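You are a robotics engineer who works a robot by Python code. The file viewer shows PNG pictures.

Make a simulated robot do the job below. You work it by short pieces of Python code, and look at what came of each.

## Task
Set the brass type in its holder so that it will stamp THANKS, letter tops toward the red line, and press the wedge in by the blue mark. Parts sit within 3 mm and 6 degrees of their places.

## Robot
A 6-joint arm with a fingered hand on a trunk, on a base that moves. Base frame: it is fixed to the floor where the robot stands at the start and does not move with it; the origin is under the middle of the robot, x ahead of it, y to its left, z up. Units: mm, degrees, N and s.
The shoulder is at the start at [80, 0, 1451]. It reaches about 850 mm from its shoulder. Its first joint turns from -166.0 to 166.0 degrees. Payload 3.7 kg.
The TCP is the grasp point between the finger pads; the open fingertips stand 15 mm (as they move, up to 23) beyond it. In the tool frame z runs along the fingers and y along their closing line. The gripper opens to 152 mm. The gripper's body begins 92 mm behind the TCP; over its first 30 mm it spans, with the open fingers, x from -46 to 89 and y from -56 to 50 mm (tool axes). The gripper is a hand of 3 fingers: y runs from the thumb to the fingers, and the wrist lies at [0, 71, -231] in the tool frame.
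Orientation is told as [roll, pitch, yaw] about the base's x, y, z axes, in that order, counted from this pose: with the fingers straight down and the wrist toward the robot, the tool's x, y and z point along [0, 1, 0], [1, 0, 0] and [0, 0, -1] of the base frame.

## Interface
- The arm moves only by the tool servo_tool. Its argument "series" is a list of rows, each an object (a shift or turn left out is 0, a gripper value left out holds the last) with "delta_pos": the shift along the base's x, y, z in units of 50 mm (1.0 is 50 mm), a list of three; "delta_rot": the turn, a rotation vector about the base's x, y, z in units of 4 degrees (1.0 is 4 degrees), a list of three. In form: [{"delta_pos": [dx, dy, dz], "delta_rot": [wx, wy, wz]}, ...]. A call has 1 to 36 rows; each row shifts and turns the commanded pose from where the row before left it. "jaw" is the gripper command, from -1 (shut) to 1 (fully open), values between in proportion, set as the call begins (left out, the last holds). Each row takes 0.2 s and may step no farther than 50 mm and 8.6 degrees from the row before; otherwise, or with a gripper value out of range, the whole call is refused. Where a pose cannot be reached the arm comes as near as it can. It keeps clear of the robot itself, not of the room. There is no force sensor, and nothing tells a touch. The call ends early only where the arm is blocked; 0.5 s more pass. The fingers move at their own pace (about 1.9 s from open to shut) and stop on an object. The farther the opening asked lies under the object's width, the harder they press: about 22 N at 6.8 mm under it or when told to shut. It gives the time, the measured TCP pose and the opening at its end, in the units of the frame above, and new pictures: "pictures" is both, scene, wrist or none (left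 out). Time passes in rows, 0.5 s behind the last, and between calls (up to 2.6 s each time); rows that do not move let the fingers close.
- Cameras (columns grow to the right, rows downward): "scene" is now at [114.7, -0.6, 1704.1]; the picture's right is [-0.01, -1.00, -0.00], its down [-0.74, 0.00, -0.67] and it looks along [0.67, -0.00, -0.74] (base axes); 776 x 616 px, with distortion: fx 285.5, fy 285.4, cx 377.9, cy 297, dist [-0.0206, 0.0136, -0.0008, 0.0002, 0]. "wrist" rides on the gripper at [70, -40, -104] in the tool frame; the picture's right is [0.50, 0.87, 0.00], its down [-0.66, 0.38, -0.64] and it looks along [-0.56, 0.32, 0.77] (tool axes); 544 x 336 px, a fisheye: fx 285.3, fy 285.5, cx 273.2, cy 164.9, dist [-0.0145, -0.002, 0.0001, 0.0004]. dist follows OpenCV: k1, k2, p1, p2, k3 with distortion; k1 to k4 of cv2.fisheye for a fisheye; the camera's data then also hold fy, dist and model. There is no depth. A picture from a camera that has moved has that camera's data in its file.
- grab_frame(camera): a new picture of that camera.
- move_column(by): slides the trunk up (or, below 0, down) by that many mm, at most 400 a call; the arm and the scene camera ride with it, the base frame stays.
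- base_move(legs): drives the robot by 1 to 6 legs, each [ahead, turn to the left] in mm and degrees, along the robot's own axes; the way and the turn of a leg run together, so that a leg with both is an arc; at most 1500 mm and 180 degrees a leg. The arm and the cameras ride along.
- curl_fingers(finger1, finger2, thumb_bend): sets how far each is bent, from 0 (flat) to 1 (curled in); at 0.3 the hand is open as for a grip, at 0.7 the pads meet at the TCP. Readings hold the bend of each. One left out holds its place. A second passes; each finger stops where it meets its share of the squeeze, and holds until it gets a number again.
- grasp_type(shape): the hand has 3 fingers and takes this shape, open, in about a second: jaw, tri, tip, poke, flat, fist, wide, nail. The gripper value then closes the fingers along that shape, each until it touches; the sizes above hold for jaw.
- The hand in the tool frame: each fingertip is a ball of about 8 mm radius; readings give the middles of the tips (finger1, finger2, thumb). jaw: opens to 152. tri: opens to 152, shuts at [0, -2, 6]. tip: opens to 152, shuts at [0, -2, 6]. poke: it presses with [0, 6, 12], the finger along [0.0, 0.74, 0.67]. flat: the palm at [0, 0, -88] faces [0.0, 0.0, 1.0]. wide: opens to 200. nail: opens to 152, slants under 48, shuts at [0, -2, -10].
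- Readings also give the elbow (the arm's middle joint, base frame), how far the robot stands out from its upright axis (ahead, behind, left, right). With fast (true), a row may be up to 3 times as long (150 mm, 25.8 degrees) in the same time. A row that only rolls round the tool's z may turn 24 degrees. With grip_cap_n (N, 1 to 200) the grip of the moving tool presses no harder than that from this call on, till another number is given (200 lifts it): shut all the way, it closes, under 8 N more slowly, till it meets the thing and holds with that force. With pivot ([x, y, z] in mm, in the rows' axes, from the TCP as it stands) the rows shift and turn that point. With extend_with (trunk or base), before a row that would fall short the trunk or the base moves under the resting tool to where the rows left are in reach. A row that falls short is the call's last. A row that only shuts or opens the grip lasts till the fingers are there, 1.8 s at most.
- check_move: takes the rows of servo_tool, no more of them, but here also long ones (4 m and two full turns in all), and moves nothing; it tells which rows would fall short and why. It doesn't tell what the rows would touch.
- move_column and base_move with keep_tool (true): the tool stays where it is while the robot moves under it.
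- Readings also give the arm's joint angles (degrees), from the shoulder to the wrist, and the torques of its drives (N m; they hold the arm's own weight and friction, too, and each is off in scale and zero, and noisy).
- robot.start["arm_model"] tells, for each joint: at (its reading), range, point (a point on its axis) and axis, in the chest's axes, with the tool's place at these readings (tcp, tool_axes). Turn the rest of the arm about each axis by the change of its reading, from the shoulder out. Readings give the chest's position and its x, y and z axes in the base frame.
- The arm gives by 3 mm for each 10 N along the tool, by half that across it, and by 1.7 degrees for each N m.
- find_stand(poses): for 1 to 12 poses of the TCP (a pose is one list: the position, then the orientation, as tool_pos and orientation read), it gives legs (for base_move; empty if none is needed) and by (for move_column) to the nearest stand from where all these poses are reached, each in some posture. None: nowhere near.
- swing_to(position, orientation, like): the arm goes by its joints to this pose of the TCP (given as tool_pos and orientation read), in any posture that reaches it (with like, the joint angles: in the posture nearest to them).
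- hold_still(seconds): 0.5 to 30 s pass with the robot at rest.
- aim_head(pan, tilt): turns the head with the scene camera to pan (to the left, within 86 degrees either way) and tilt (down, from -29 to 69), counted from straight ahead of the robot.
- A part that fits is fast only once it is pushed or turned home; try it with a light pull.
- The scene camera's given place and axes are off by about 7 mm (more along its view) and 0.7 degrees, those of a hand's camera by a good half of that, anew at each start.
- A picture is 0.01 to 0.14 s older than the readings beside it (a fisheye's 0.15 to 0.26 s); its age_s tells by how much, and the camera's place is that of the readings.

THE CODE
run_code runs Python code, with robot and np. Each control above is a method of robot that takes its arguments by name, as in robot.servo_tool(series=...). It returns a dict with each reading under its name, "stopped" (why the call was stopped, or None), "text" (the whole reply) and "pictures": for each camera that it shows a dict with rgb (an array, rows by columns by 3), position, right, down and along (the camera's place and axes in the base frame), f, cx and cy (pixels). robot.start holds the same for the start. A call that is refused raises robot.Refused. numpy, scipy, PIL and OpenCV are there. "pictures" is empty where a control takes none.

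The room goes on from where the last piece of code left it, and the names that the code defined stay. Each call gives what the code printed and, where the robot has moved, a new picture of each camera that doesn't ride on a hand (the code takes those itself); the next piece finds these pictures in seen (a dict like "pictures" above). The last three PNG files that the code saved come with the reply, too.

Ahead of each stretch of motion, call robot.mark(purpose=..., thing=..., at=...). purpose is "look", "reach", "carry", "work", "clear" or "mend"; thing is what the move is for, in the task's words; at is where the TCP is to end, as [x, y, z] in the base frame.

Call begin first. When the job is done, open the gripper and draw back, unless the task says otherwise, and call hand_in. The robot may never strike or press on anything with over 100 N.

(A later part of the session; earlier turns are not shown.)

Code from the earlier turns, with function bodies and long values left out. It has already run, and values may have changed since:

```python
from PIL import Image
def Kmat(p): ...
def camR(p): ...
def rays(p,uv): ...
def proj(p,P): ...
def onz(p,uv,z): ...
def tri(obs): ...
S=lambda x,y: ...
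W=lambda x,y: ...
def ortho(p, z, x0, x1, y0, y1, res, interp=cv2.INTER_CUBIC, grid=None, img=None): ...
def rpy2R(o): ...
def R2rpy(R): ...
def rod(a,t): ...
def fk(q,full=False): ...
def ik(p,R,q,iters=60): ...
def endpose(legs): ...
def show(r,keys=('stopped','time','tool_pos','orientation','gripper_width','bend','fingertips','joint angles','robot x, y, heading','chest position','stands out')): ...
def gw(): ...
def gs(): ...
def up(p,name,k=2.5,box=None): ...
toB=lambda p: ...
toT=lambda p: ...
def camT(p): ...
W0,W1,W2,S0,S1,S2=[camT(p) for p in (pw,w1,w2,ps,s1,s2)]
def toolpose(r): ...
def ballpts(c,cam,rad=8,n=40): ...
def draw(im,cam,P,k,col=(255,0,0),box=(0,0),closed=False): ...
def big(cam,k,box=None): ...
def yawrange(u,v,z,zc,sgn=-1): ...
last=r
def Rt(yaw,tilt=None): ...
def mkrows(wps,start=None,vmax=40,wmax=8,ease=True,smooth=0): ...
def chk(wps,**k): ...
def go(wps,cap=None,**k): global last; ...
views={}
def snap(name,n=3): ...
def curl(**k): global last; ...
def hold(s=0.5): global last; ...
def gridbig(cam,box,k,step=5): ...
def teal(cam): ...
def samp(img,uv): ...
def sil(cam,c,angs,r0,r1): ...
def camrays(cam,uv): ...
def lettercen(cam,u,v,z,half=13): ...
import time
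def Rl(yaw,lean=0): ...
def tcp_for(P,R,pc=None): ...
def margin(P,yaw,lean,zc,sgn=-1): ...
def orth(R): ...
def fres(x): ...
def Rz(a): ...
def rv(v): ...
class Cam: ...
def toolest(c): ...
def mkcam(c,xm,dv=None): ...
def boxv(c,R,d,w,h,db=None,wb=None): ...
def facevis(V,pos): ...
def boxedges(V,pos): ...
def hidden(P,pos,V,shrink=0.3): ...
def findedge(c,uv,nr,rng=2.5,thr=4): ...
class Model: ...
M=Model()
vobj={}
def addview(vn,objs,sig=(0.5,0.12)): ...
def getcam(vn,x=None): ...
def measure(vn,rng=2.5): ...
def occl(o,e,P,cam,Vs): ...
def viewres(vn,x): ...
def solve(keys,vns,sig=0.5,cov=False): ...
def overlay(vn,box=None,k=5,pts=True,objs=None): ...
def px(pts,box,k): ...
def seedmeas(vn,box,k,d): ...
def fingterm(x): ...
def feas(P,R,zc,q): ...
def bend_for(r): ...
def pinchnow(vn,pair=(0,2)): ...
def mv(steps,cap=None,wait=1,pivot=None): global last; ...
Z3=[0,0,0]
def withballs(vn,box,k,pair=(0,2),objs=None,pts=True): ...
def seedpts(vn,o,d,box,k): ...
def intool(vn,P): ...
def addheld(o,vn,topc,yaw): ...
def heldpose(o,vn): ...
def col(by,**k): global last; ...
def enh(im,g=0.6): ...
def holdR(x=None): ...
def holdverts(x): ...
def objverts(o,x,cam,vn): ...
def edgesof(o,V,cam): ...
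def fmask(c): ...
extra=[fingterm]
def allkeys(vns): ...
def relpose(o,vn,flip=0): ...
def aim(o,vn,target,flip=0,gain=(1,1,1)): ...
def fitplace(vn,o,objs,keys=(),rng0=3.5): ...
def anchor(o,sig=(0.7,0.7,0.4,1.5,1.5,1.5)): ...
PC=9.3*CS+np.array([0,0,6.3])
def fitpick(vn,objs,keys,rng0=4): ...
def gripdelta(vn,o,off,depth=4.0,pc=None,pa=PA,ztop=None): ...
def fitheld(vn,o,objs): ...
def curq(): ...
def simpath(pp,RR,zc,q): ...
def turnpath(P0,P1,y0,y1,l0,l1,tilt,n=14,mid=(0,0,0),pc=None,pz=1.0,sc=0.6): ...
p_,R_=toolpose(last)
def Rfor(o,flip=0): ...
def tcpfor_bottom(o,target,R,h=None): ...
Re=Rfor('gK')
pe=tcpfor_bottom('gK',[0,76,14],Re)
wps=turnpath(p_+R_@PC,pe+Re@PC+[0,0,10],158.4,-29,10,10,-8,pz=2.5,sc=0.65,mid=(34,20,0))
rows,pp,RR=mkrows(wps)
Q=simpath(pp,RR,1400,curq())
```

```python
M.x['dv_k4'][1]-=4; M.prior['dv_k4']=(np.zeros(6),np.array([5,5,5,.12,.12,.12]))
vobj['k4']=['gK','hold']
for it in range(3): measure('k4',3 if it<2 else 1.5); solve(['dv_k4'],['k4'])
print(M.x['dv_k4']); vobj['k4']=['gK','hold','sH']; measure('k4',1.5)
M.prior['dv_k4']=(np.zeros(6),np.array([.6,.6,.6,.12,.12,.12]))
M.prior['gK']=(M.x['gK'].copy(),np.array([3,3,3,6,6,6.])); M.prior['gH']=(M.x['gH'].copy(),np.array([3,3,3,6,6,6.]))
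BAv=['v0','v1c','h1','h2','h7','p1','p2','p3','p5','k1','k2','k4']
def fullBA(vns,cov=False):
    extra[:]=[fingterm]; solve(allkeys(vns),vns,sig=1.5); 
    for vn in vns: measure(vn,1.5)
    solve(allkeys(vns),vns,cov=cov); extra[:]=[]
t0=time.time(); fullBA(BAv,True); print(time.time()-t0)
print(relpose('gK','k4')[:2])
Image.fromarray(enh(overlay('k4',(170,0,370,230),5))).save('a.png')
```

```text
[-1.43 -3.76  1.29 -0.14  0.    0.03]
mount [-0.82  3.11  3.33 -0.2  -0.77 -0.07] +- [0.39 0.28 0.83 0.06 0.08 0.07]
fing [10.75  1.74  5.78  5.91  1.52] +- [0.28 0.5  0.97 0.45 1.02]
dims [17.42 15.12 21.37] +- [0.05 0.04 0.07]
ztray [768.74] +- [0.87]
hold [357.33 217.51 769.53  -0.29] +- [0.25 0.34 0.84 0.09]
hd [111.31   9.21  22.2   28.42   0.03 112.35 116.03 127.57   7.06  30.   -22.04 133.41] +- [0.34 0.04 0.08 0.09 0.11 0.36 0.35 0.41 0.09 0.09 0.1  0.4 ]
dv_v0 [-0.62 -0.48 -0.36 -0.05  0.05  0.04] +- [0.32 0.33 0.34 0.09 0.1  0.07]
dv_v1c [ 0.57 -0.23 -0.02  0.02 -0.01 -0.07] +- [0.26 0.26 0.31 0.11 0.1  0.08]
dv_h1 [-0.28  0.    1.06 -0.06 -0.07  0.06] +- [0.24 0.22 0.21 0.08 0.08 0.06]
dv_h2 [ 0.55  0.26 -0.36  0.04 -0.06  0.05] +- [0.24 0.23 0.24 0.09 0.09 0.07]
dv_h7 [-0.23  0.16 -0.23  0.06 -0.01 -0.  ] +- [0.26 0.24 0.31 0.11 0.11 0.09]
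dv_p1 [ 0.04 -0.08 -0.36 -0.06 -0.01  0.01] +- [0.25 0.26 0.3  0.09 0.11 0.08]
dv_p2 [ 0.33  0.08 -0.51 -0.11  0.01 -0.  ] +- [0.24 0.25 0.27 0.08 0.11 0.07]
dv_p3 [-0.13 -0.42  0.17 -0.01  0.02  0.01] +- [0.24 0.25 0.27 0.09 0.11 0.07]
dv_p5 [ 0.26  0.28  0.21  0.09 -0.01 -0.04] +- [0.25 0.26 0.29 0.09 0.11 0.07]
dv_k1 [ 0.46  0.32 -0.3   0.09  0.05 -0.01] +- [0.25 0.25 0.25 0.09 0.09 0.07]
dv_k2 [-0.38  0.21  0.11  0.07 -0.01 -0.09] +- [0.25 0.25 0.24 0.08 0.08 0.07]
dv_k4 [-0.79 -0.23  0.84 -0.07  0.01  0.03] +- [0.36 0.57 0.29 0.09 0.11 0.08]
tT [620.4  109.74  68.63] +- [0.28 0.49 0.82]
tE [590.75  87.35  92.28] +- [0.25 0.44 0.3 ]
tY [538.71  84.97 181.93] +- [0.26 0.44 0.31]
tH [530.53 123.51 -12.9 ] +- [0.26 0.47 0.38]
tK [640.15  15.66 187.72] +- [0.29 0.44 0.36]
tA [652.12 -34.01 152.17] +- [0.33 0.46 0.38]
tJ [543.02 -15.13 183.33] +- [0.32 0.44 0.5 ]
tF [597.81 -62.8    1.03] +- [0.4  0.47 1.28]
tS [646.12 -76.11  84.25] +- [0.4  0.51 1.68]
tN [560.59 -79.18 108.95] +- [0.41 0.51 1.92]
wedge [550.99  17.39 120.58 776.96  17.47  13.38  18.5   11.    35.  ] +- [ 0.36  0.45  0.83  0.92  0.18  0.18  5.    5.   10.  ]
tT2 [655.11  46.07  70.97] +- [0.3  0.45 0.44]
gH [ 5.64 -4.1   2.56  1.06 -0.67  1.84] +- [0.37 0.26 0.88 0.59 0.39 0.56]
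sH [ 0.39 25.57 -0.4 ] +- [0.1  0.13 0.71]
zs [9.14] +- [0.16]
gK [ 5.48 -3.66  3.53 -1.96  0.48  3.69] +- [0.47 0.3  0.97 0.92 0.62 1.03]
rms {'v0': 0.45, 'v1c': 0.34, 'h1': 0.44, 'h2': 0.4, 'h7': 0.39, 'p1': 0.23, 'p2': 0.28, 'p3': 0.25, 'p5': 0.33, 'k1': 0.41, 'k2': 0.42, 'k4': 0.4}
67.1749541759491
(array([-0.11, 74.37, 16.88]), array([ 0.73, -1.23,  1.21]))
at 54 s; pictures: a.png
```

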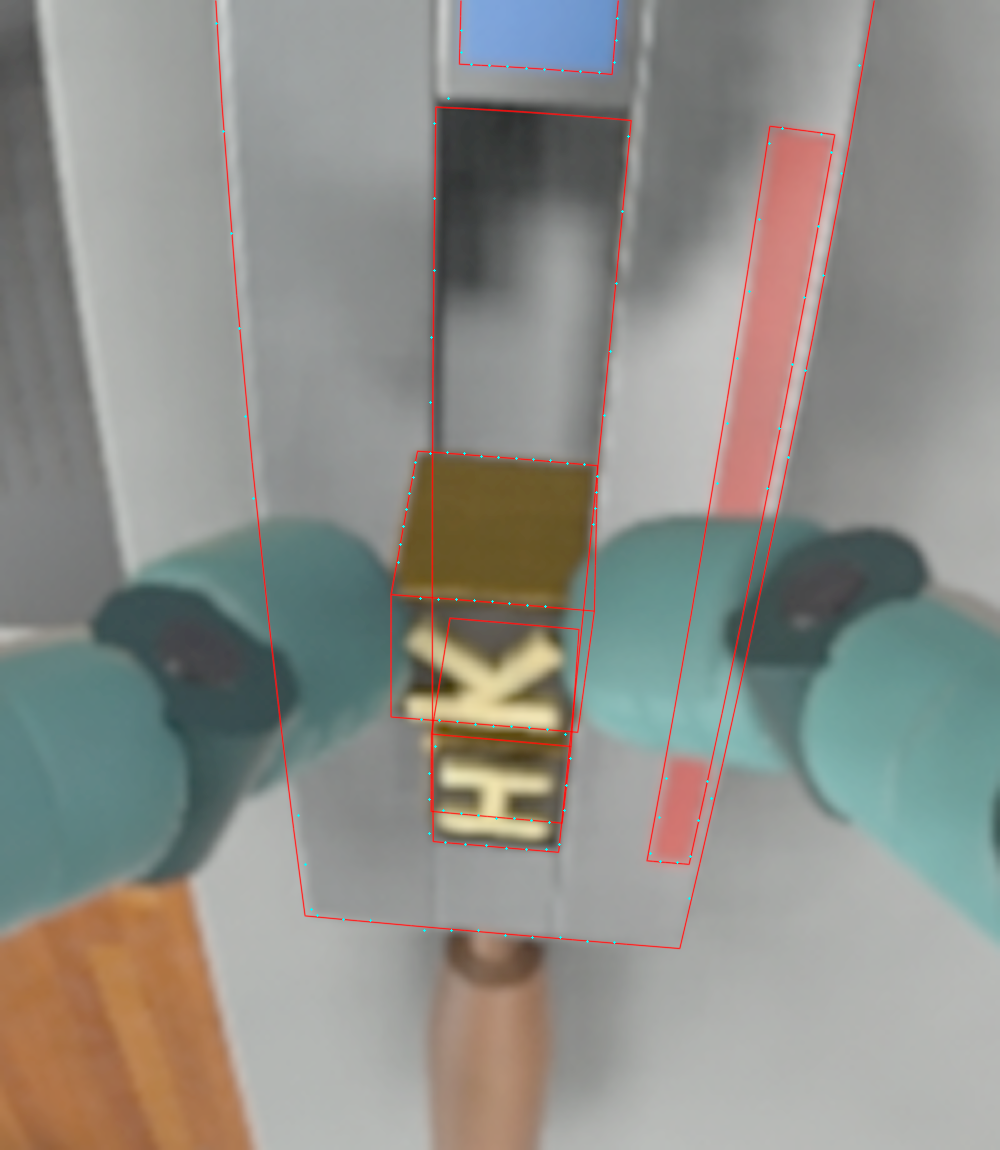

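```python
M.x['sH'][1]=24.5; M.x['zs'][0]=10.7; M.x['hd'][0]=112
for it in range(2):
    for vn in('k4','p5'): measure(vn,1.5)
    solve(['sH','zs','hd','dv_k4','dv_p5','gK'],['k4','p5','p1','p2','p3','k3'],cov=it==1)
ZT=M.x['ztray'][0]
print(relpose('gK','k4')[:2])
Image.fromarray(np.hstack([enh(overlay('k4',(230,90,310,190),8)),enh(overlay('p5',(230,10,310,110),8))])).save('a.png')
```

```text
sH [ 0.41 24.6   0.03] +- [0.1  0.12 0.66]
zs [10.88] +- [0.16]
hd [111.77   9.22  22.21  28.41   0.02 112.39 115.66 127.59   7.05  29.99 -22.03 133.42] +- [0.14 0.04 0.05 0.05 0.1  0.23 0.15 0.19 0.08 0.05 0.05 0.12]
dv_k4 [-0.79 -0.79  0.67  0.01  0.02  0.05] +- [0.1  0.18 0.22 0.09 0.11 0.07]
dv_p5 [ 0.25  0.24  0.33  0.07 -0.01 -0.04] +- [0.11 0.12 0.22 0.08 0.11 0.06]
gK [ 4.96 -3.54  4.39 -1.01  0.51  4.11] +- [0.24 0.18 0.4  0.94 0.56 0.84]
rms {'k4': 0.44, 'p5': 0.36, 'p1': 0.23, 'p2': 0.3, 'p3': 0.28, 'k3': 0.61}
(array([-0.56, 73.36, 15.98]), array([ 0.19, -1.96,  1.77]))
at 54 s; pictures: a.png
```

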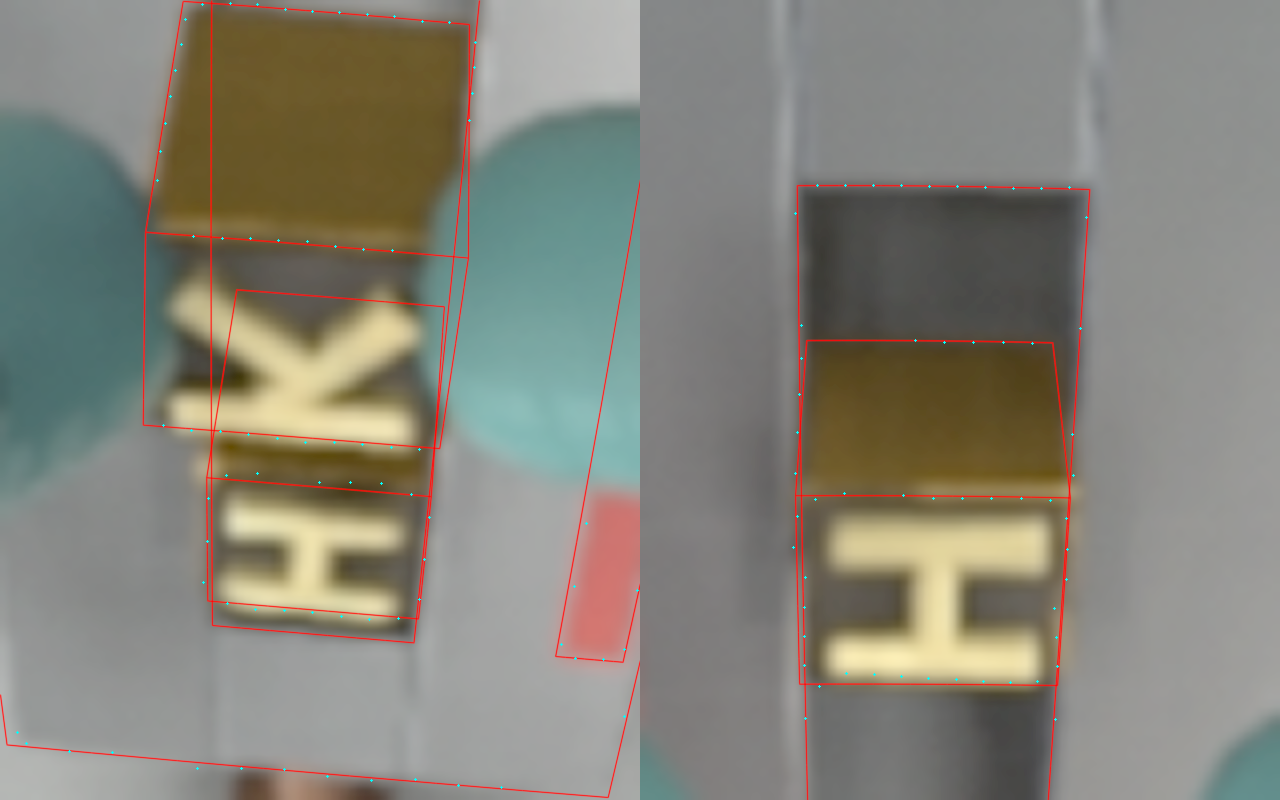

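```python
M.prior['gK']=(M.x['gK'].copy(),np.array([1.5,1.5,1,4,4,4.]))
for it in range(2): measure('k4',1.5); solve(['gK'],['k4'],cov=it==1)
print(relpose('gK','k4')[:2])
d,w,piv=aim('gK','k4',[0,75,2.8]); print(d,w)
mv([([d[0],d[1],-5],w,2),([0,0,d[2]+5],Z3,2)],pivot=piv,wait=3)
anchor('gK',(1,1,0.5,2,2,2)); fitplace('k5','gK',['sH']); print(relpose('gK','k5')[:2])
def placeview(vn,box=(215,50,325,170)):
    Image.fromarray(np.hstack([enh(overlay(vn,box,7)),enh(big(views[vn],7,box))])).save('a.png')
placeview('k5')
```

```text
gK [ 5.32 -3.6   3.81 -1.92  0.57  3.72] +- [0.29 0.18 0.46 0.89 0.59 0.99]
rms {'k4': 0.42}
(array([-0.13, 73.66, 16.47]), array([ 0.55, -1.22,  1.23]))
[  0.14   1.34 -13.67] [ 0.55 -1.22  1.23]
t 55.6 None at [357.79 287.71 798.  ] [ -9.6  -2.6 -26.7] moved [ -2.3    0.54 -14.5 ] tips [[13.7, 8.0, 7.0], [-93.3, 53.3, -6.7], [-0.3, -18.1, 6.4]] tq [1.81, 19.15, 0.78, 5.93, 0.43, -0.51, 0.15]
k5 rms 0.56 dv [ 1.06 -1.37  0.41  0.06 -0.01  0.07] held [ 5.42 -3.59  3.7  -1.6   0.52  4.05]
(array([ 0.38, 74.74,  2.05]), array([-0.04,  0.01,  0.8 ]))
at 56 s; pictures: scene, a.png
```

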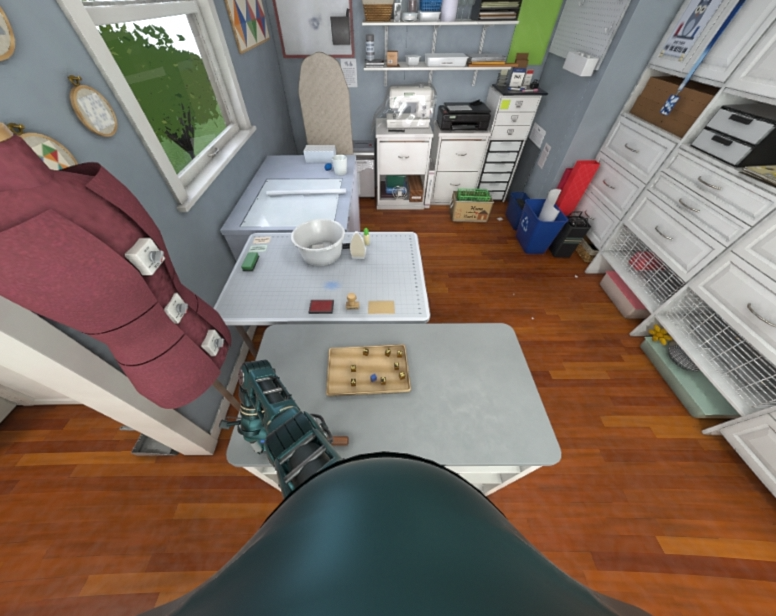

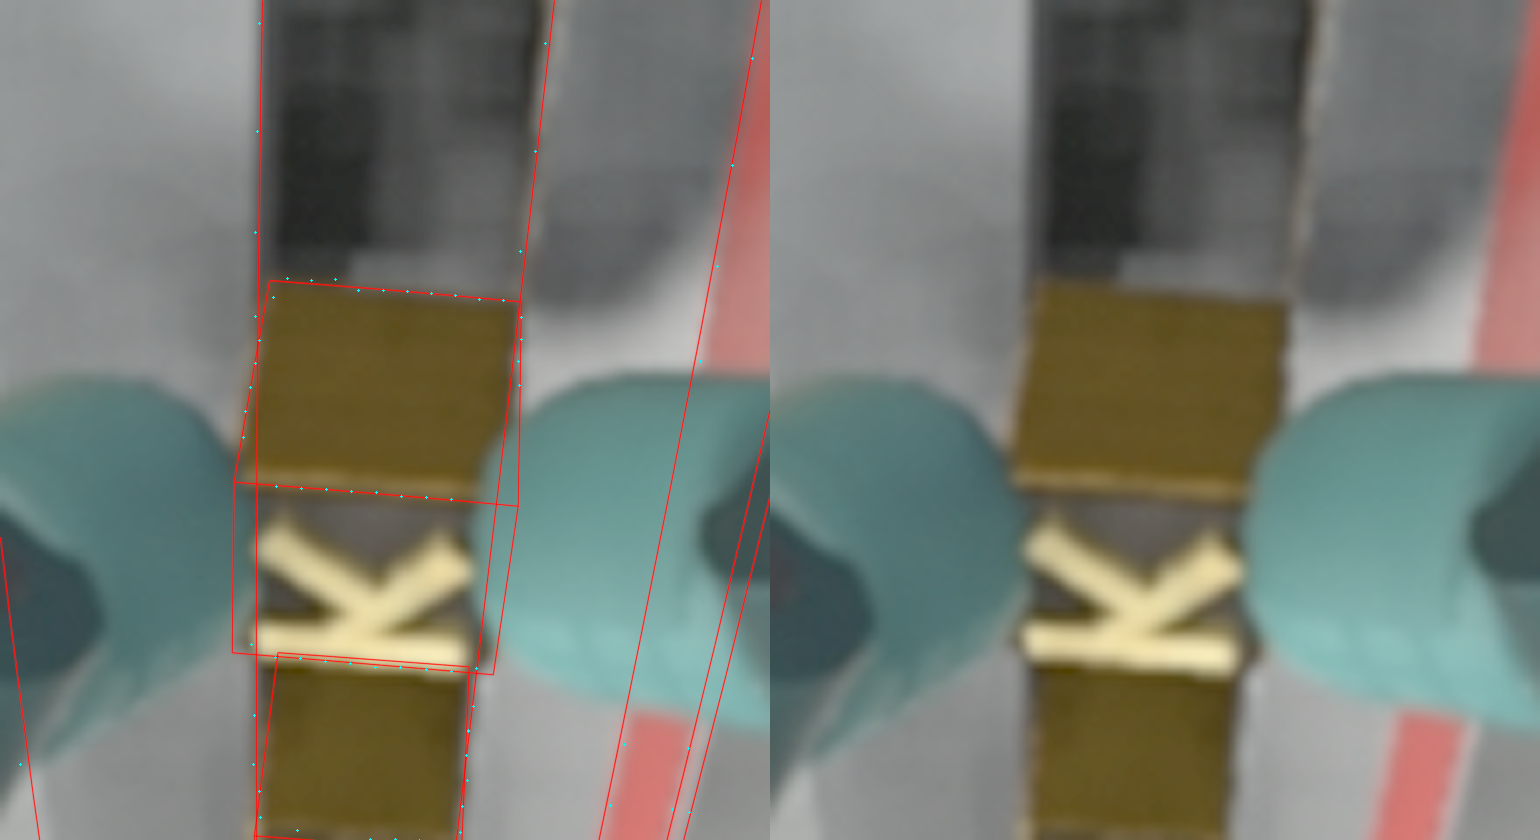

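```python
d,w,piv=aim('gK','k5',[0.05,74.8,-3],gain=(0,0,0.6)); print(d,w)
mv([([d[0],d[1],-0.7],w,1),([0,0,d[2]+0.7],Z3,3)],pivot=piv,wait=3)
anchor('gK',(1,1,0.7,2,2,2)); fitplace('k6','gK',['sH']); print(relpose('gK','k6')[:2]); placeview('k6')
```

```text
[-0.33  0.06 -5.05] [-0.    0.    0.48]
t 57.1 None at [358.7  287.12 791.6 ] [ -9.7  -2.5 -26.2] moved [ 0.91 -0.59 -6.4 ] tips [[13.7, 8.0, 7.0], [-93.3, 53.3, -6.7], [-0.3, -18.1, 6.4]] tq [1.54, 17.9, 0.26, 5.74, 0.41, -0.57, 0.15]
k6 rms 0.56 dv [ 0.13 -0.79  0.11  0.05 -0.01  0.05] held [ 5.89 -3.57  3.1  -0.69  0.77  3.82]
(array([-0.03, 75.25, -3.7 ]), array([-0.66, -0.75,  0.22]))
at 57 s; pictures: scene, a.png
```

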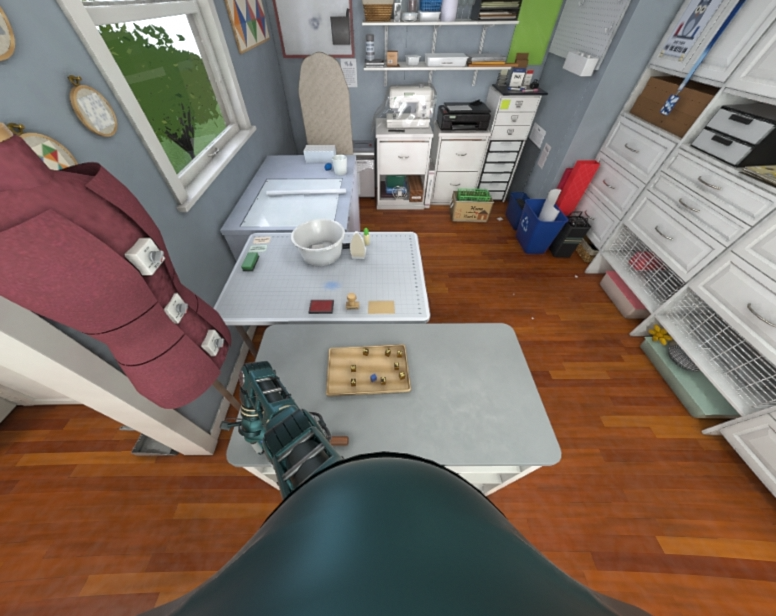

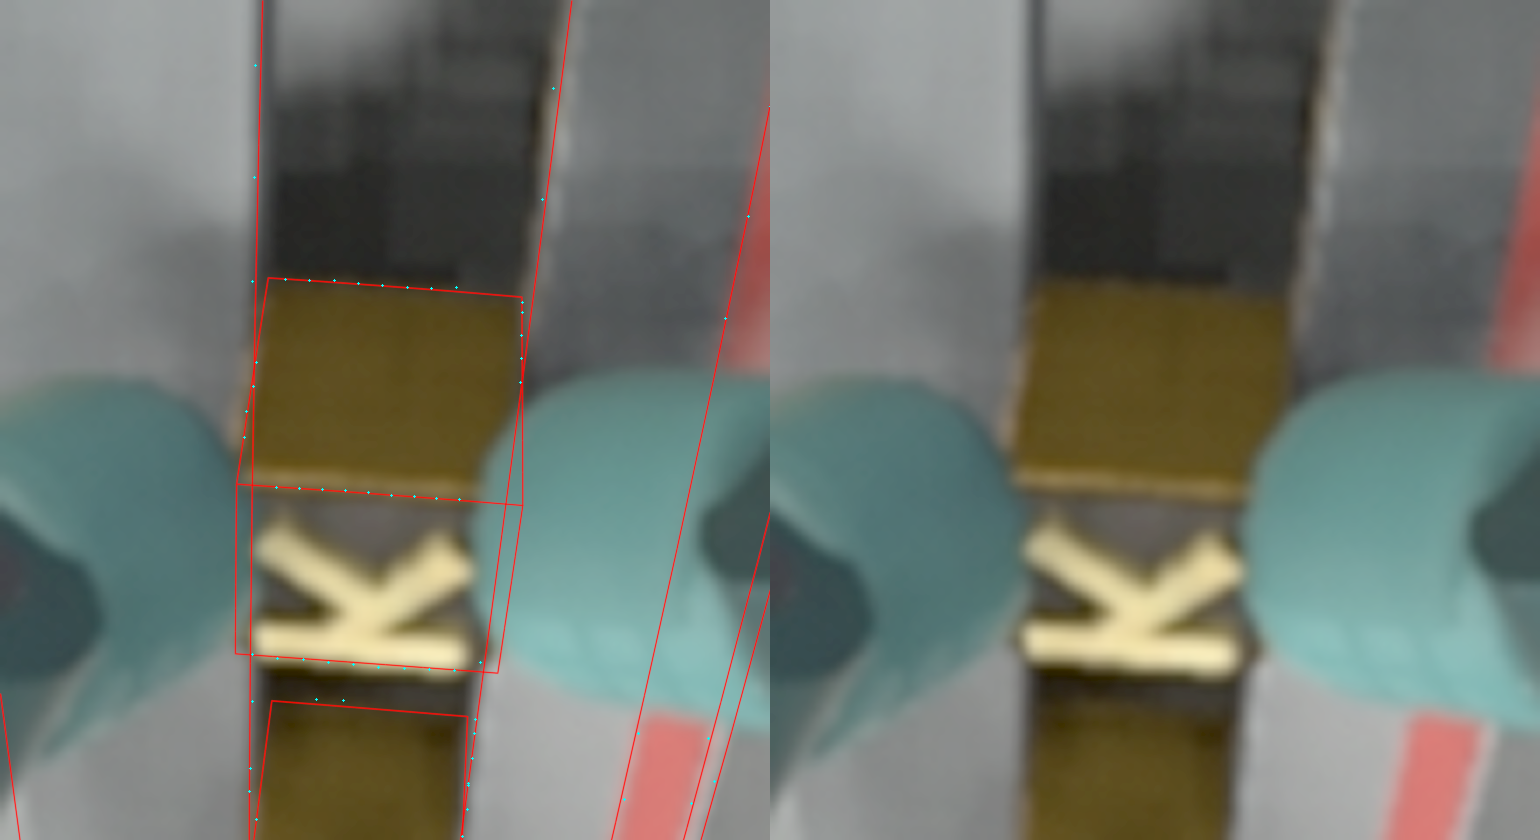

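```python
mv([([0,0,-5.8],Z3,3)],wait=1)
robot.mark(purpose='clear',thing='type K',at=toB([358,287,822]).tolist())
curl(finger1=0.62,thumb_bend=0.62)
mv([([0,0,10],Z3,1),([0,0,22],Z3,1)],wait=3)
M.add('sK',[0,75.2,0],[1,3,2])
def fitset(vn,objs,keys,rng0=3.5):
    V=snap(vn); addview(vn,['hold']+objs,sig=(0.8,0.12))
    for it in range(4):
        measure(vn,rng0 if it<2 else 1.5); solve(['dv_'+vn]+(keys if it else []),[vn],cov=it==3)
fitset('k7',['sH','sK'],['sK'])
placeview('k7',(215,10,325,150))
for n,a_,b_ in [('mat near right',(427,328),(437,277)),('stamp top',(352,301),(346,247)),('card',(393,318),(397,268))]: print(n,tri([(S1,a_),(S2,b_)])[0])
print('table far right',tri([(S1,(507,332)),(S2,(533,281))])[0])
```

```text
t 58.0 None at [357.26 287.16 787.  ] [ -9.7  -2.5 -26.2] moved [-1.43  0.04 -4.6 ] tips [[13.7, 8.0, 7.0], [-93.3, 53.3, -6.7], [-0.3, -18.1, 6.4]] tq [1.78, 19.07, 0.39, 5.35, 0.37, -0.52, 0.16]
t 59.1 None bend [0.62, 0.1, 0.61] tips [[20.4, 12.4, 7.6], [-93.3, 53.3, -6.7], [-0.7, -23.9, 5.8]] w 26.6 at [357.26 287.16 787.2 ] [ -9.7  -2.5 -26.2]
t 60.2 None at [356.46 287.25 817.6 ] [ -9.7  -2.5 -26.2] moved [-0.8   0.09 30.4 ] tips [[19.6, 11.9, 6.8], [-93.3, 53.3, -6.7], [-0.7, -23.9, 5.8]] tq [1.22, 18.25, 0.41, 5.41, 0.38, -0.42, 0.15]
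dv_k7 [ 2.28 -0.73 -0.5   0.12 -0.02 -0.06] +- [0.11 0.12 0.21 0.09 0.11 0.07]
sK [ 0.36 76.02 -0.9 ] +- [0.11 0.15 0.82]
rms {'k7': 0.58}
mat near right [ 829.5  -207.57  727.09]
stamp top [947.2  112.23 766.16]
card [897.24 -70.56 708.71]
table far right [ 814.54 -541.65  719.76]
at 60 s; pictures: scene, a.png
```

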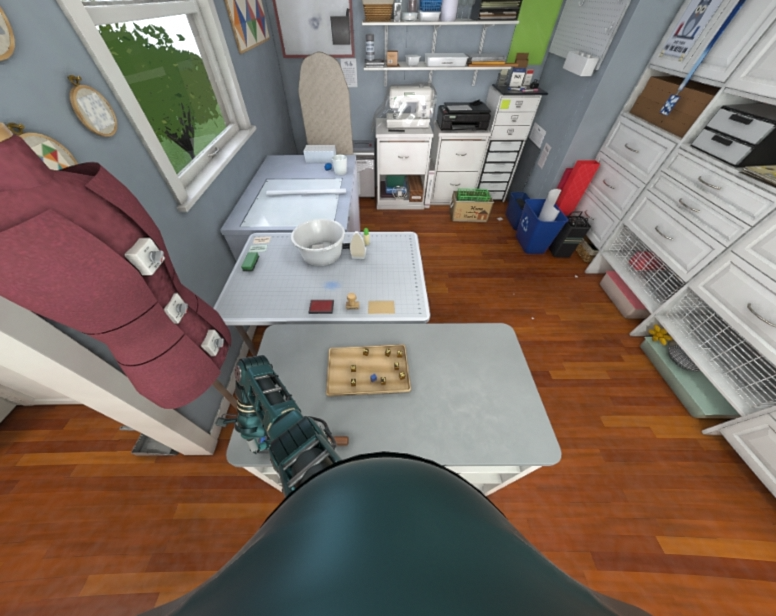

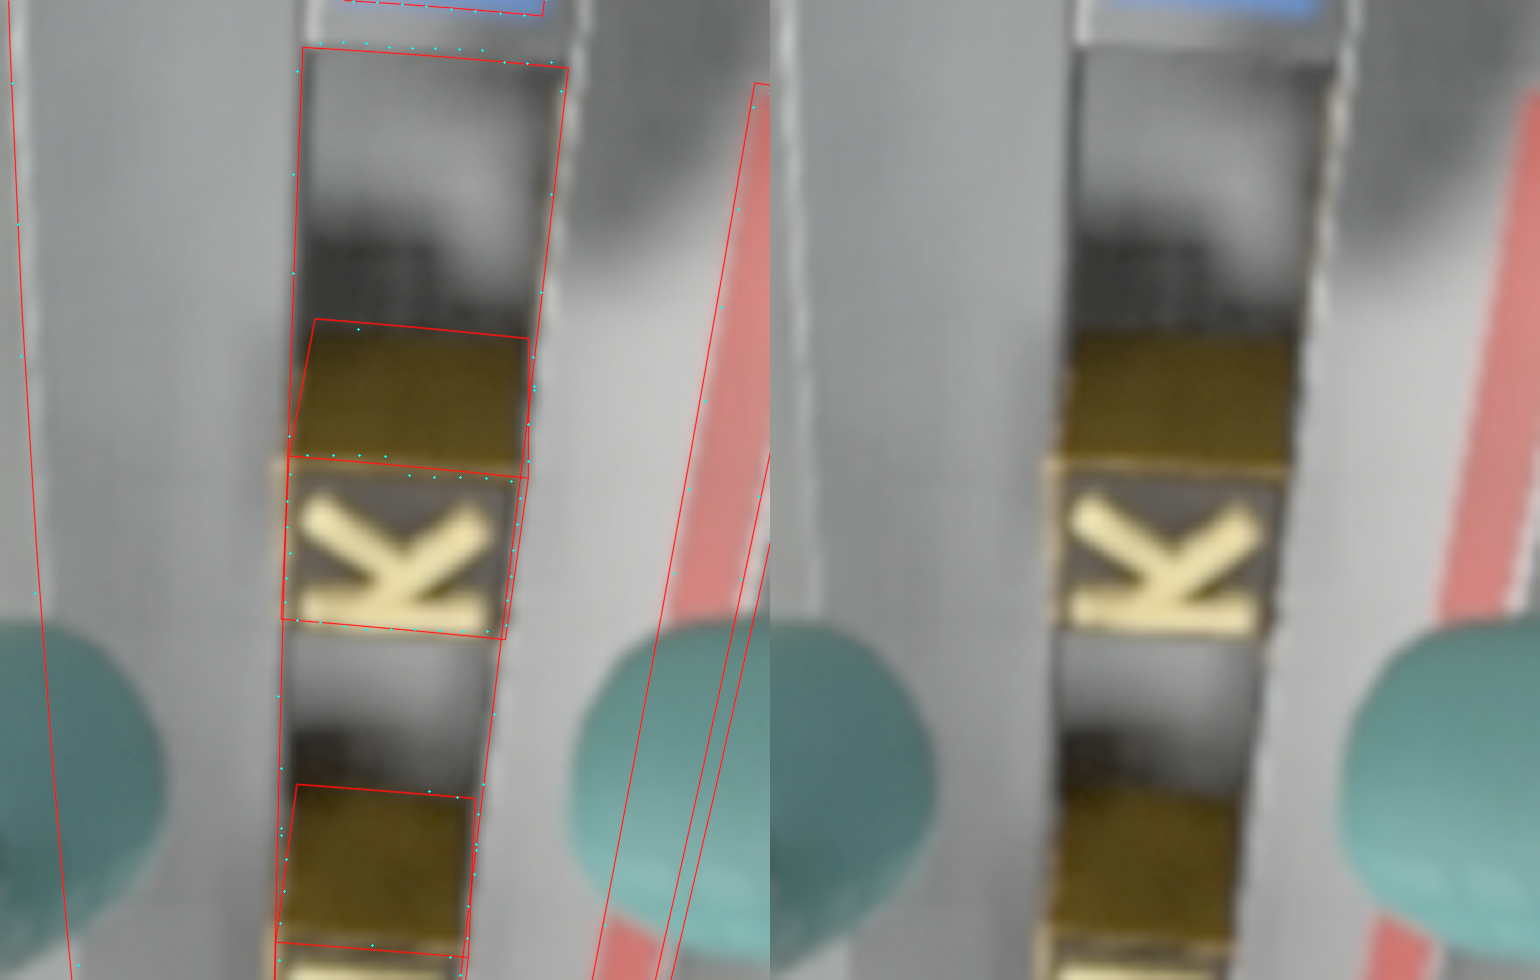

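```python
PC12=np.array([0,9.0,6.3]); PA12=np.array([1.,0,0])
a=M.x['tT2']; RTt=Rt(a[2]+90)
for zc in (1260,1280,1300,1310,1320):
    print(zc,[None if q is None else q.round() for q in [feas(tcp_for([a[0],a[1],z],RTt,PC12),RTt,zc,[-5,40,50,0,-60,-155]) for z in (764,790)]])
R9=Rt(89.7)
for zc in (1340,1360,1380,1400):
    print(zc,[None if q is None else q.round() for q in [feas(tcp_for([357,226,z],R9,PC12),R9,zc,[-40,25,60,-25,-100,-60]) for z in (775,800,815)]])
p_,R_=toolpose(last)
zc1=1290
wps=turnpath([a[0],a[1],ZT+19+1400-zc1],p_+R_@PC+[0,0,6],a[2]+90,-26.5,0,10,-8,pz=2.5,sc=0.65,mid=(34,20,8))
wps=wps[:-1][::-1]+[(tcp_for([a[0],a[1],ZT+19+1400-zc1],RTt,PC12),RTt)]
rows,pp,RR=mkrows(wps); Q=simpath(pp,RR,1400,curq()); print(Q[:,6].max(),Q[:,4].min(),Q[:,2].min(),Q[-1],pp[:,2].min()); chk(wps)
```

```text
1260 [array([  -7.,   43.,   47.,  -20.,  -55., -147.]), array([  -7.,   43.,   54.,  -19.,  -61., -150.])]
1280 [array([  -7.,   44.,   40.,  -22.,  -50., -145.]), array([  -7.,   43.,   49.,  -20.,  -56., -148.])]
1300 [array([  -7.,   47.,   30.,  -25.,  -43., -141.]), array([  -7.,   44.,   42.,  -21.,  -51., -146.])]
1310 [array([  -7.,   50.,   21.,  -28.,  -38., -137.]), array([  -7.,   45.,   38.,  -22.,  -49., -144.])]
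1320 [None, array([  -7.,   46.,   34.,  -24.,  -45., -142.])]
1340 [None, None, None]
1360 [None, None, None]
1380 [array([ -46.,   18.,   67.,  -29., -114.,  -49.]), None, None]
1400 [array([ -46.,   20.,   61.,  -28., -109.,  -46.]), array([ -46.,   18.,   68.,  -29., -115.,  -49.]), None]
44.02356424565099 -110.82729323388125 15.791271814419877 [  -7.29   43.51   44.98  -20.8   -53.4  -146.49    0.  ] 817.6
25 rows: would fall short: row 14, 16 (row 14: the arm is stretched; short by 16.0 mm and 8.0 degrees; another posture of the arm reaches the last pose; with extend_with the robot looks for a place from which the rows are in reach)
fingertips at the last pose, as now bent (base frame): [[877.0, -323.0, 899.0], [922.0, -211.0, 912.0], [918.0, -332.0, 900.0]]
at 60 s; pictures: scene
```

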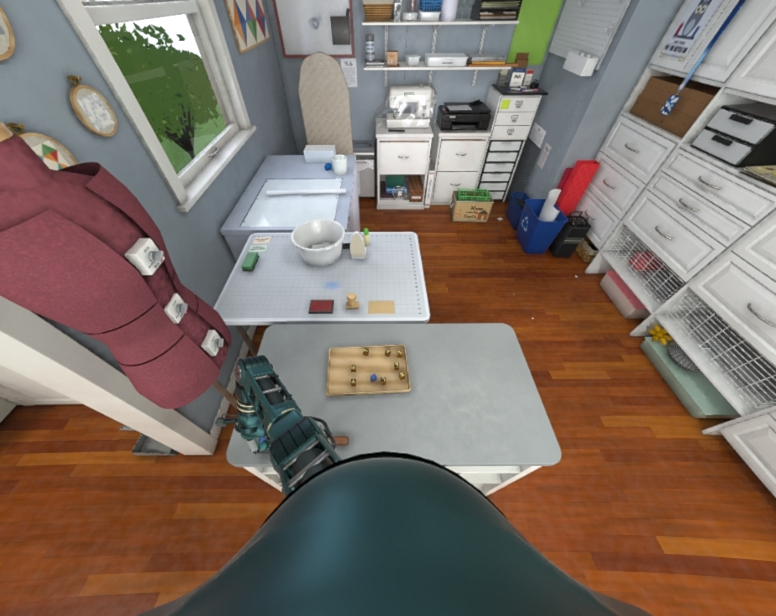

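```python
def score(wps,zc,q):
    p_,R_=toolpose(last); rows,pp,RR=mkrows(wps); Q=simpath(pp,RR,zc,q)
    return -Q[:,6].max()*10+min(Q[:,4].min()+115,(Q[:,2].min()-20)/3,6),Q
best=None
for tilt in (-8,-15):
  for m in (0,15,30):
    for pz in (1.5,2):
        w_=turnpath([a[0],a[1],ZT+19+1400-zc1],p_+R_@PC+[0,0,6],a[2]+90,-26.5,0,10,tilt,pz=pz,sc=0.65,mid=(m*.85,m*.5,4))
        w_=w_[:-1][::-1]+[(tcp_for([a[0],a[1],ZT+19+1400-zc1],RTt,PC12),RTt)]
        sc_,Q=score(w_,1400,curq()); print(tilt,m,pz,round(sc_,1),Q[:,4].min().round(),Q[:,2].min().round())
        if best is None or sc_>best[0]: best=(sc_,w_)
wps=best[1]; chk(wps)
```

```text
-8 0 1.5 -198.9 -115.0 45.0
-8 0 2 -121.7 -115.0 45.0
-8 15 1.5 -79.2 -115.0 40.0
-8 15 2 -0.6 -115.0 37.0
-8 30 1.5 0.7 -114.0 28.0
-8 30 2 -0.9 -112.0 18.0
-15 0 1.5 -106.5 -115.0 45.0
-15 0 2 -41.3 -115.0 45.0
-15 15 1.5 -22.7 -115.0 42.0
-15 15 2 0.5 -114.0 39.0
-15 30 1.5 1.0 -114.0 32.0
-15 30 2 2.0 -112.0 27.0
26 rows: every row is in reach
fingertips at the last pose, as now bent (base frame): [[877.0, -323.0, 899.0], [922.0, -210.0, 912.0], [917.0, -332.0, 899.0]]
at 60 s; pictures: scene
```

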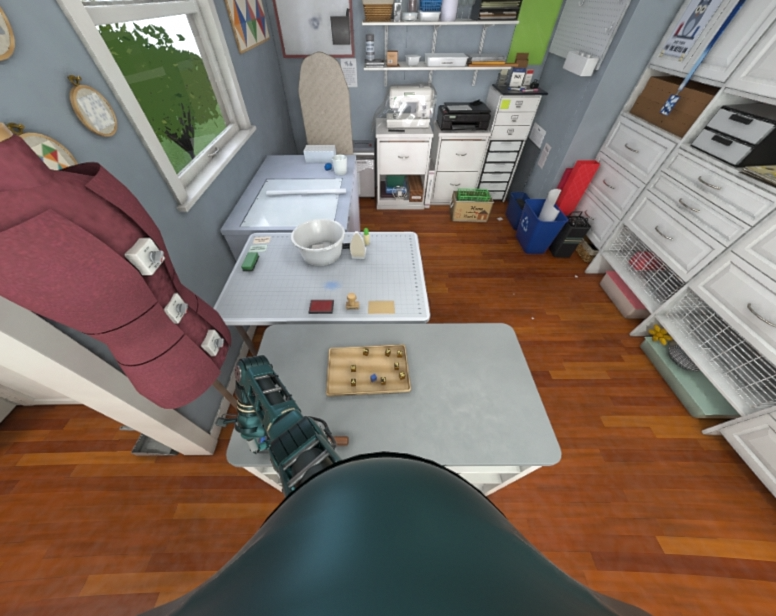

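```python
robot.mark(purpose='reach',thing='type T',at=toB(tcp_for([a[0],a[1],ZT-4],RTt,PC12)).tolist())
go(wps)
if not last['stopped']:
    curl(finger2=0.62,thumb_bend=0.1)
    col(zc1-1400); hold(1.0)
    fitpick('t1',['tT2','tA','tJ','tE','tY','wedge'],['tT2'])
    d,dy,piv=gripdelta('t1','tT2',0,pc=PC12,pa=PA12)
    Image.fromarray(withballs('t1',(0,0,544,240),2.6,pair=(0,1))).save('a.png')
```

```text
t 65.9 at [664.92  42.26 905.7 ] [  0.1  -0.1 161. ] err [ 1.3  -0.88  1.66] [-0.06  0.13  0.03] q [-7.0, 43.6, 0.0, 45.2, -20.8, -53.8, -146.7]
t 67.2 None bend [0.62, 0.34, 0.45] tips [[19.6, 11.9, 6.8], [-64.9, 38.0, 7.8], [-0.4, -68.2, 7.6]] w 66.8 at [665.22  42.06 905.9 ] [  0.1   0.  161.3]
t 69.0 None at [664.41  41.17 795.6 ] chest [272.7, -95.0, 1289.5]
t 70.0 bend [0.62, 0.62, 0.16] tips [[19.6, 11.9, 6.8], [-19.5, 11.8, 5.8], [-0.3, -111.6, -8.7]] at [664.62  42.45 795.1 ] [  0.1   0.  161.3]
t1 rms 0.44 dv [-0.1  -0.3  -0.39 -0.    0.02  0.03] [('tT2', array([655.12,  46.07,  71.  ]))]
to go [ -1.53   1.85 -23.71] along pinch -1.31 yaw -0.33
at 70 s; pictures: scene, a.png
```

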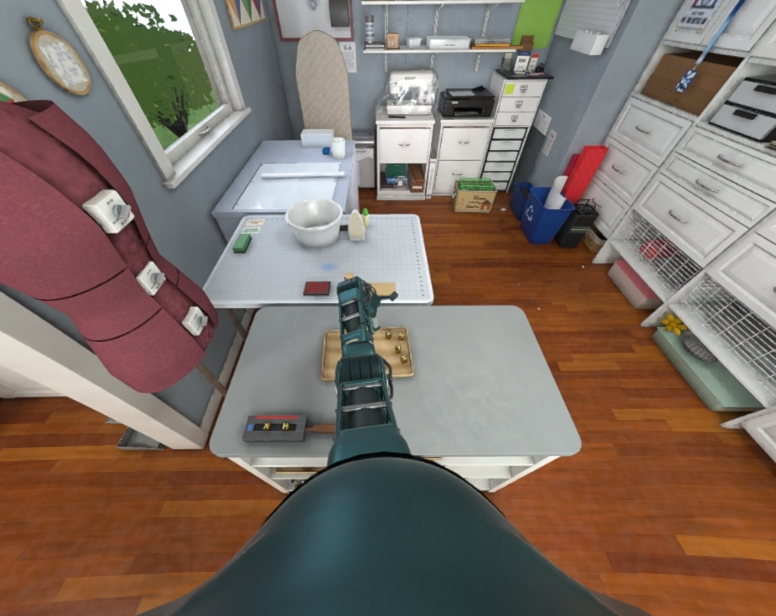

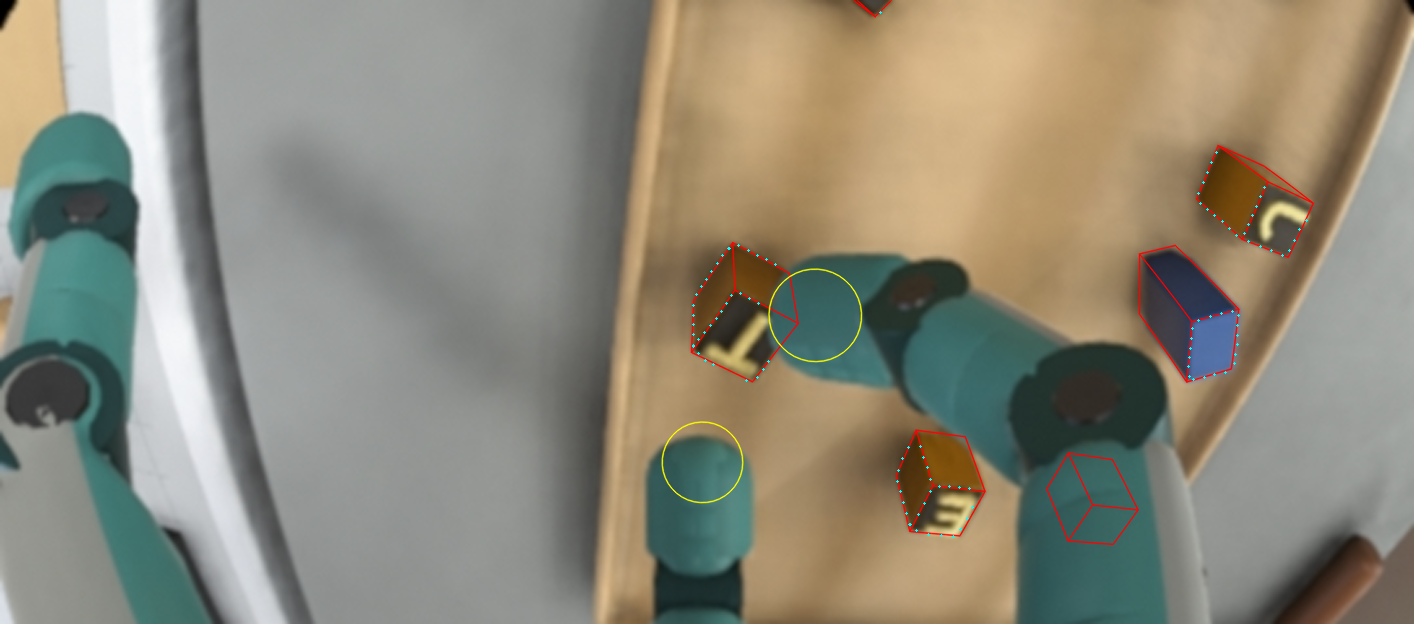

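```python
d,dy,piv=gripdelta('t1','tT2',0,depth=4.3,pc=PC12,pa=PA12)
mv([([d[0],d[1],-11],[0,0,dy],1),([0,0,d[2]+11],Z3,2)],pivot=piv,wait=3)
fitpick('t2',['tT2','tA','tJ','tE','wedge'],[])
d,dy,piv=gripdelta('t2','tT2',0,depth=4.3,pc=PC12,pa=PA12)
Image.fromarray(withballs('t2',(160,40,440,220),5,pair=(0,1))).save('a.png')
```

```text
to go [ -1.53   1.85 -24.01] along pinch -1.31 yaw -0.33
t 71.4 None at [662.23  44.48 772.6 ] [  0.1  -0.  160.8] moved [ -2.39   2.02 -22.5 ] tips [[19.6, 11.9, 6.8], [-19.5, 11.8, 5.8], [0.0, -114.0, -11.2]] tq [1.67, 22.25, 0.58, 7.48, -0.51, 0.16, 0.12]
t2 rms 0.46 dv [-0.24 -0.66 -0.42 -0.1   0.   -0.01] []
to go [ 0.37 -0.56 -0.95] along pinch 0.4 yaw 0.11
at 71 s; pictures: scene, a.png
```

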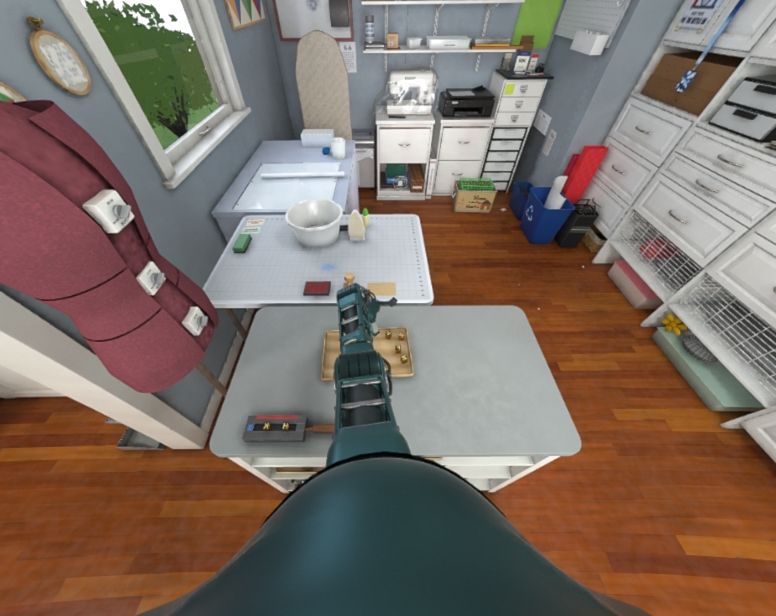

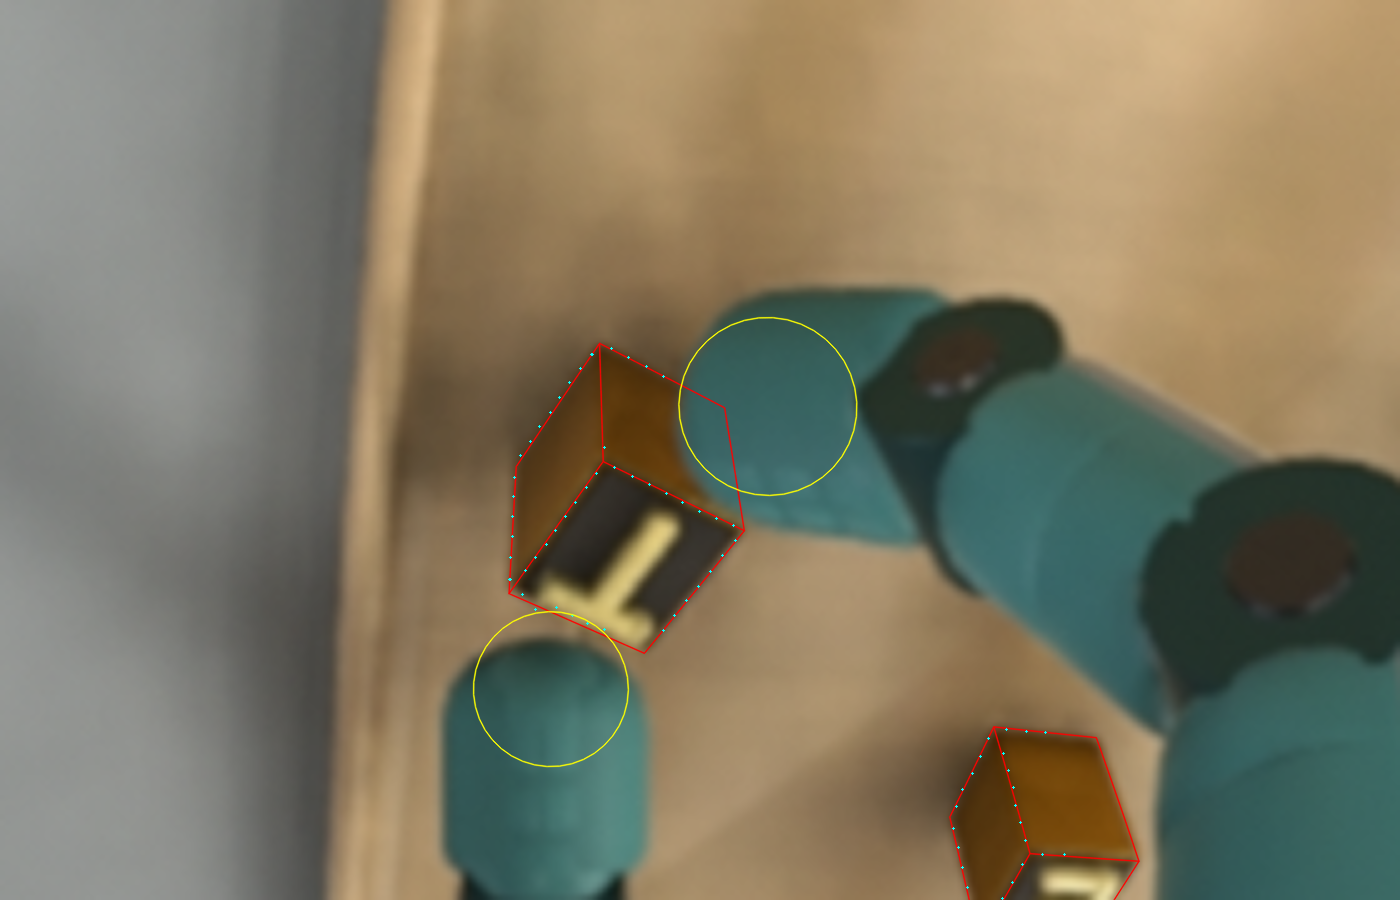

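```python
mv([(d,Z3,1)],wait=0)
curl(finger1=0.66,finger2=0.66)
hold(0.5)
V=snap('t3'); addview('t3',['tA','tJ','tE','wedge'])
for it in range(3): measure('t3',3.5 if it<2 else 1.5); solve(['dv_t3'],['t3'])
Image.fromarray(withballs('t3',(160,40,440,220),5,pair=(0,1),objs=['tT2','tE'])).save('a.png')
```

```text
t 72.1 None at [663.48  42.84 770.8 ] [  0.2  -0.1 160.8] moved [ 1.25 -1.64 -1.8 ] tips [[19.6, 11.9, 6.8], [-19.5, 11.8, 5.8], [0.0, -114.0, -11.2]] tq [1.93, 23.97, 0.58, 6.9, -0.6, 0.28, 0.13]
t 73.2 None bend [0.65, 0.65, 0.14] tips [[15.4, 9.0, 7.4], [-15.8, 9.0, 6.9], [0.0, -114.0, -11.2]] w 110.0 at [663.75  42.95 771.1 ] [  0.1  -0.  160.8]
t 73.7 bend [0.65, 0.65, 0.14] tips [[15.4, 9.0, 7.4], [-15.8, 9.0, 6.9], [0.0, -114.0, -11.2]] at [663.75  42.95 770.9 ] [  0.1  -0.  160.8]
at 74 s; pictures: scene, a.png
```

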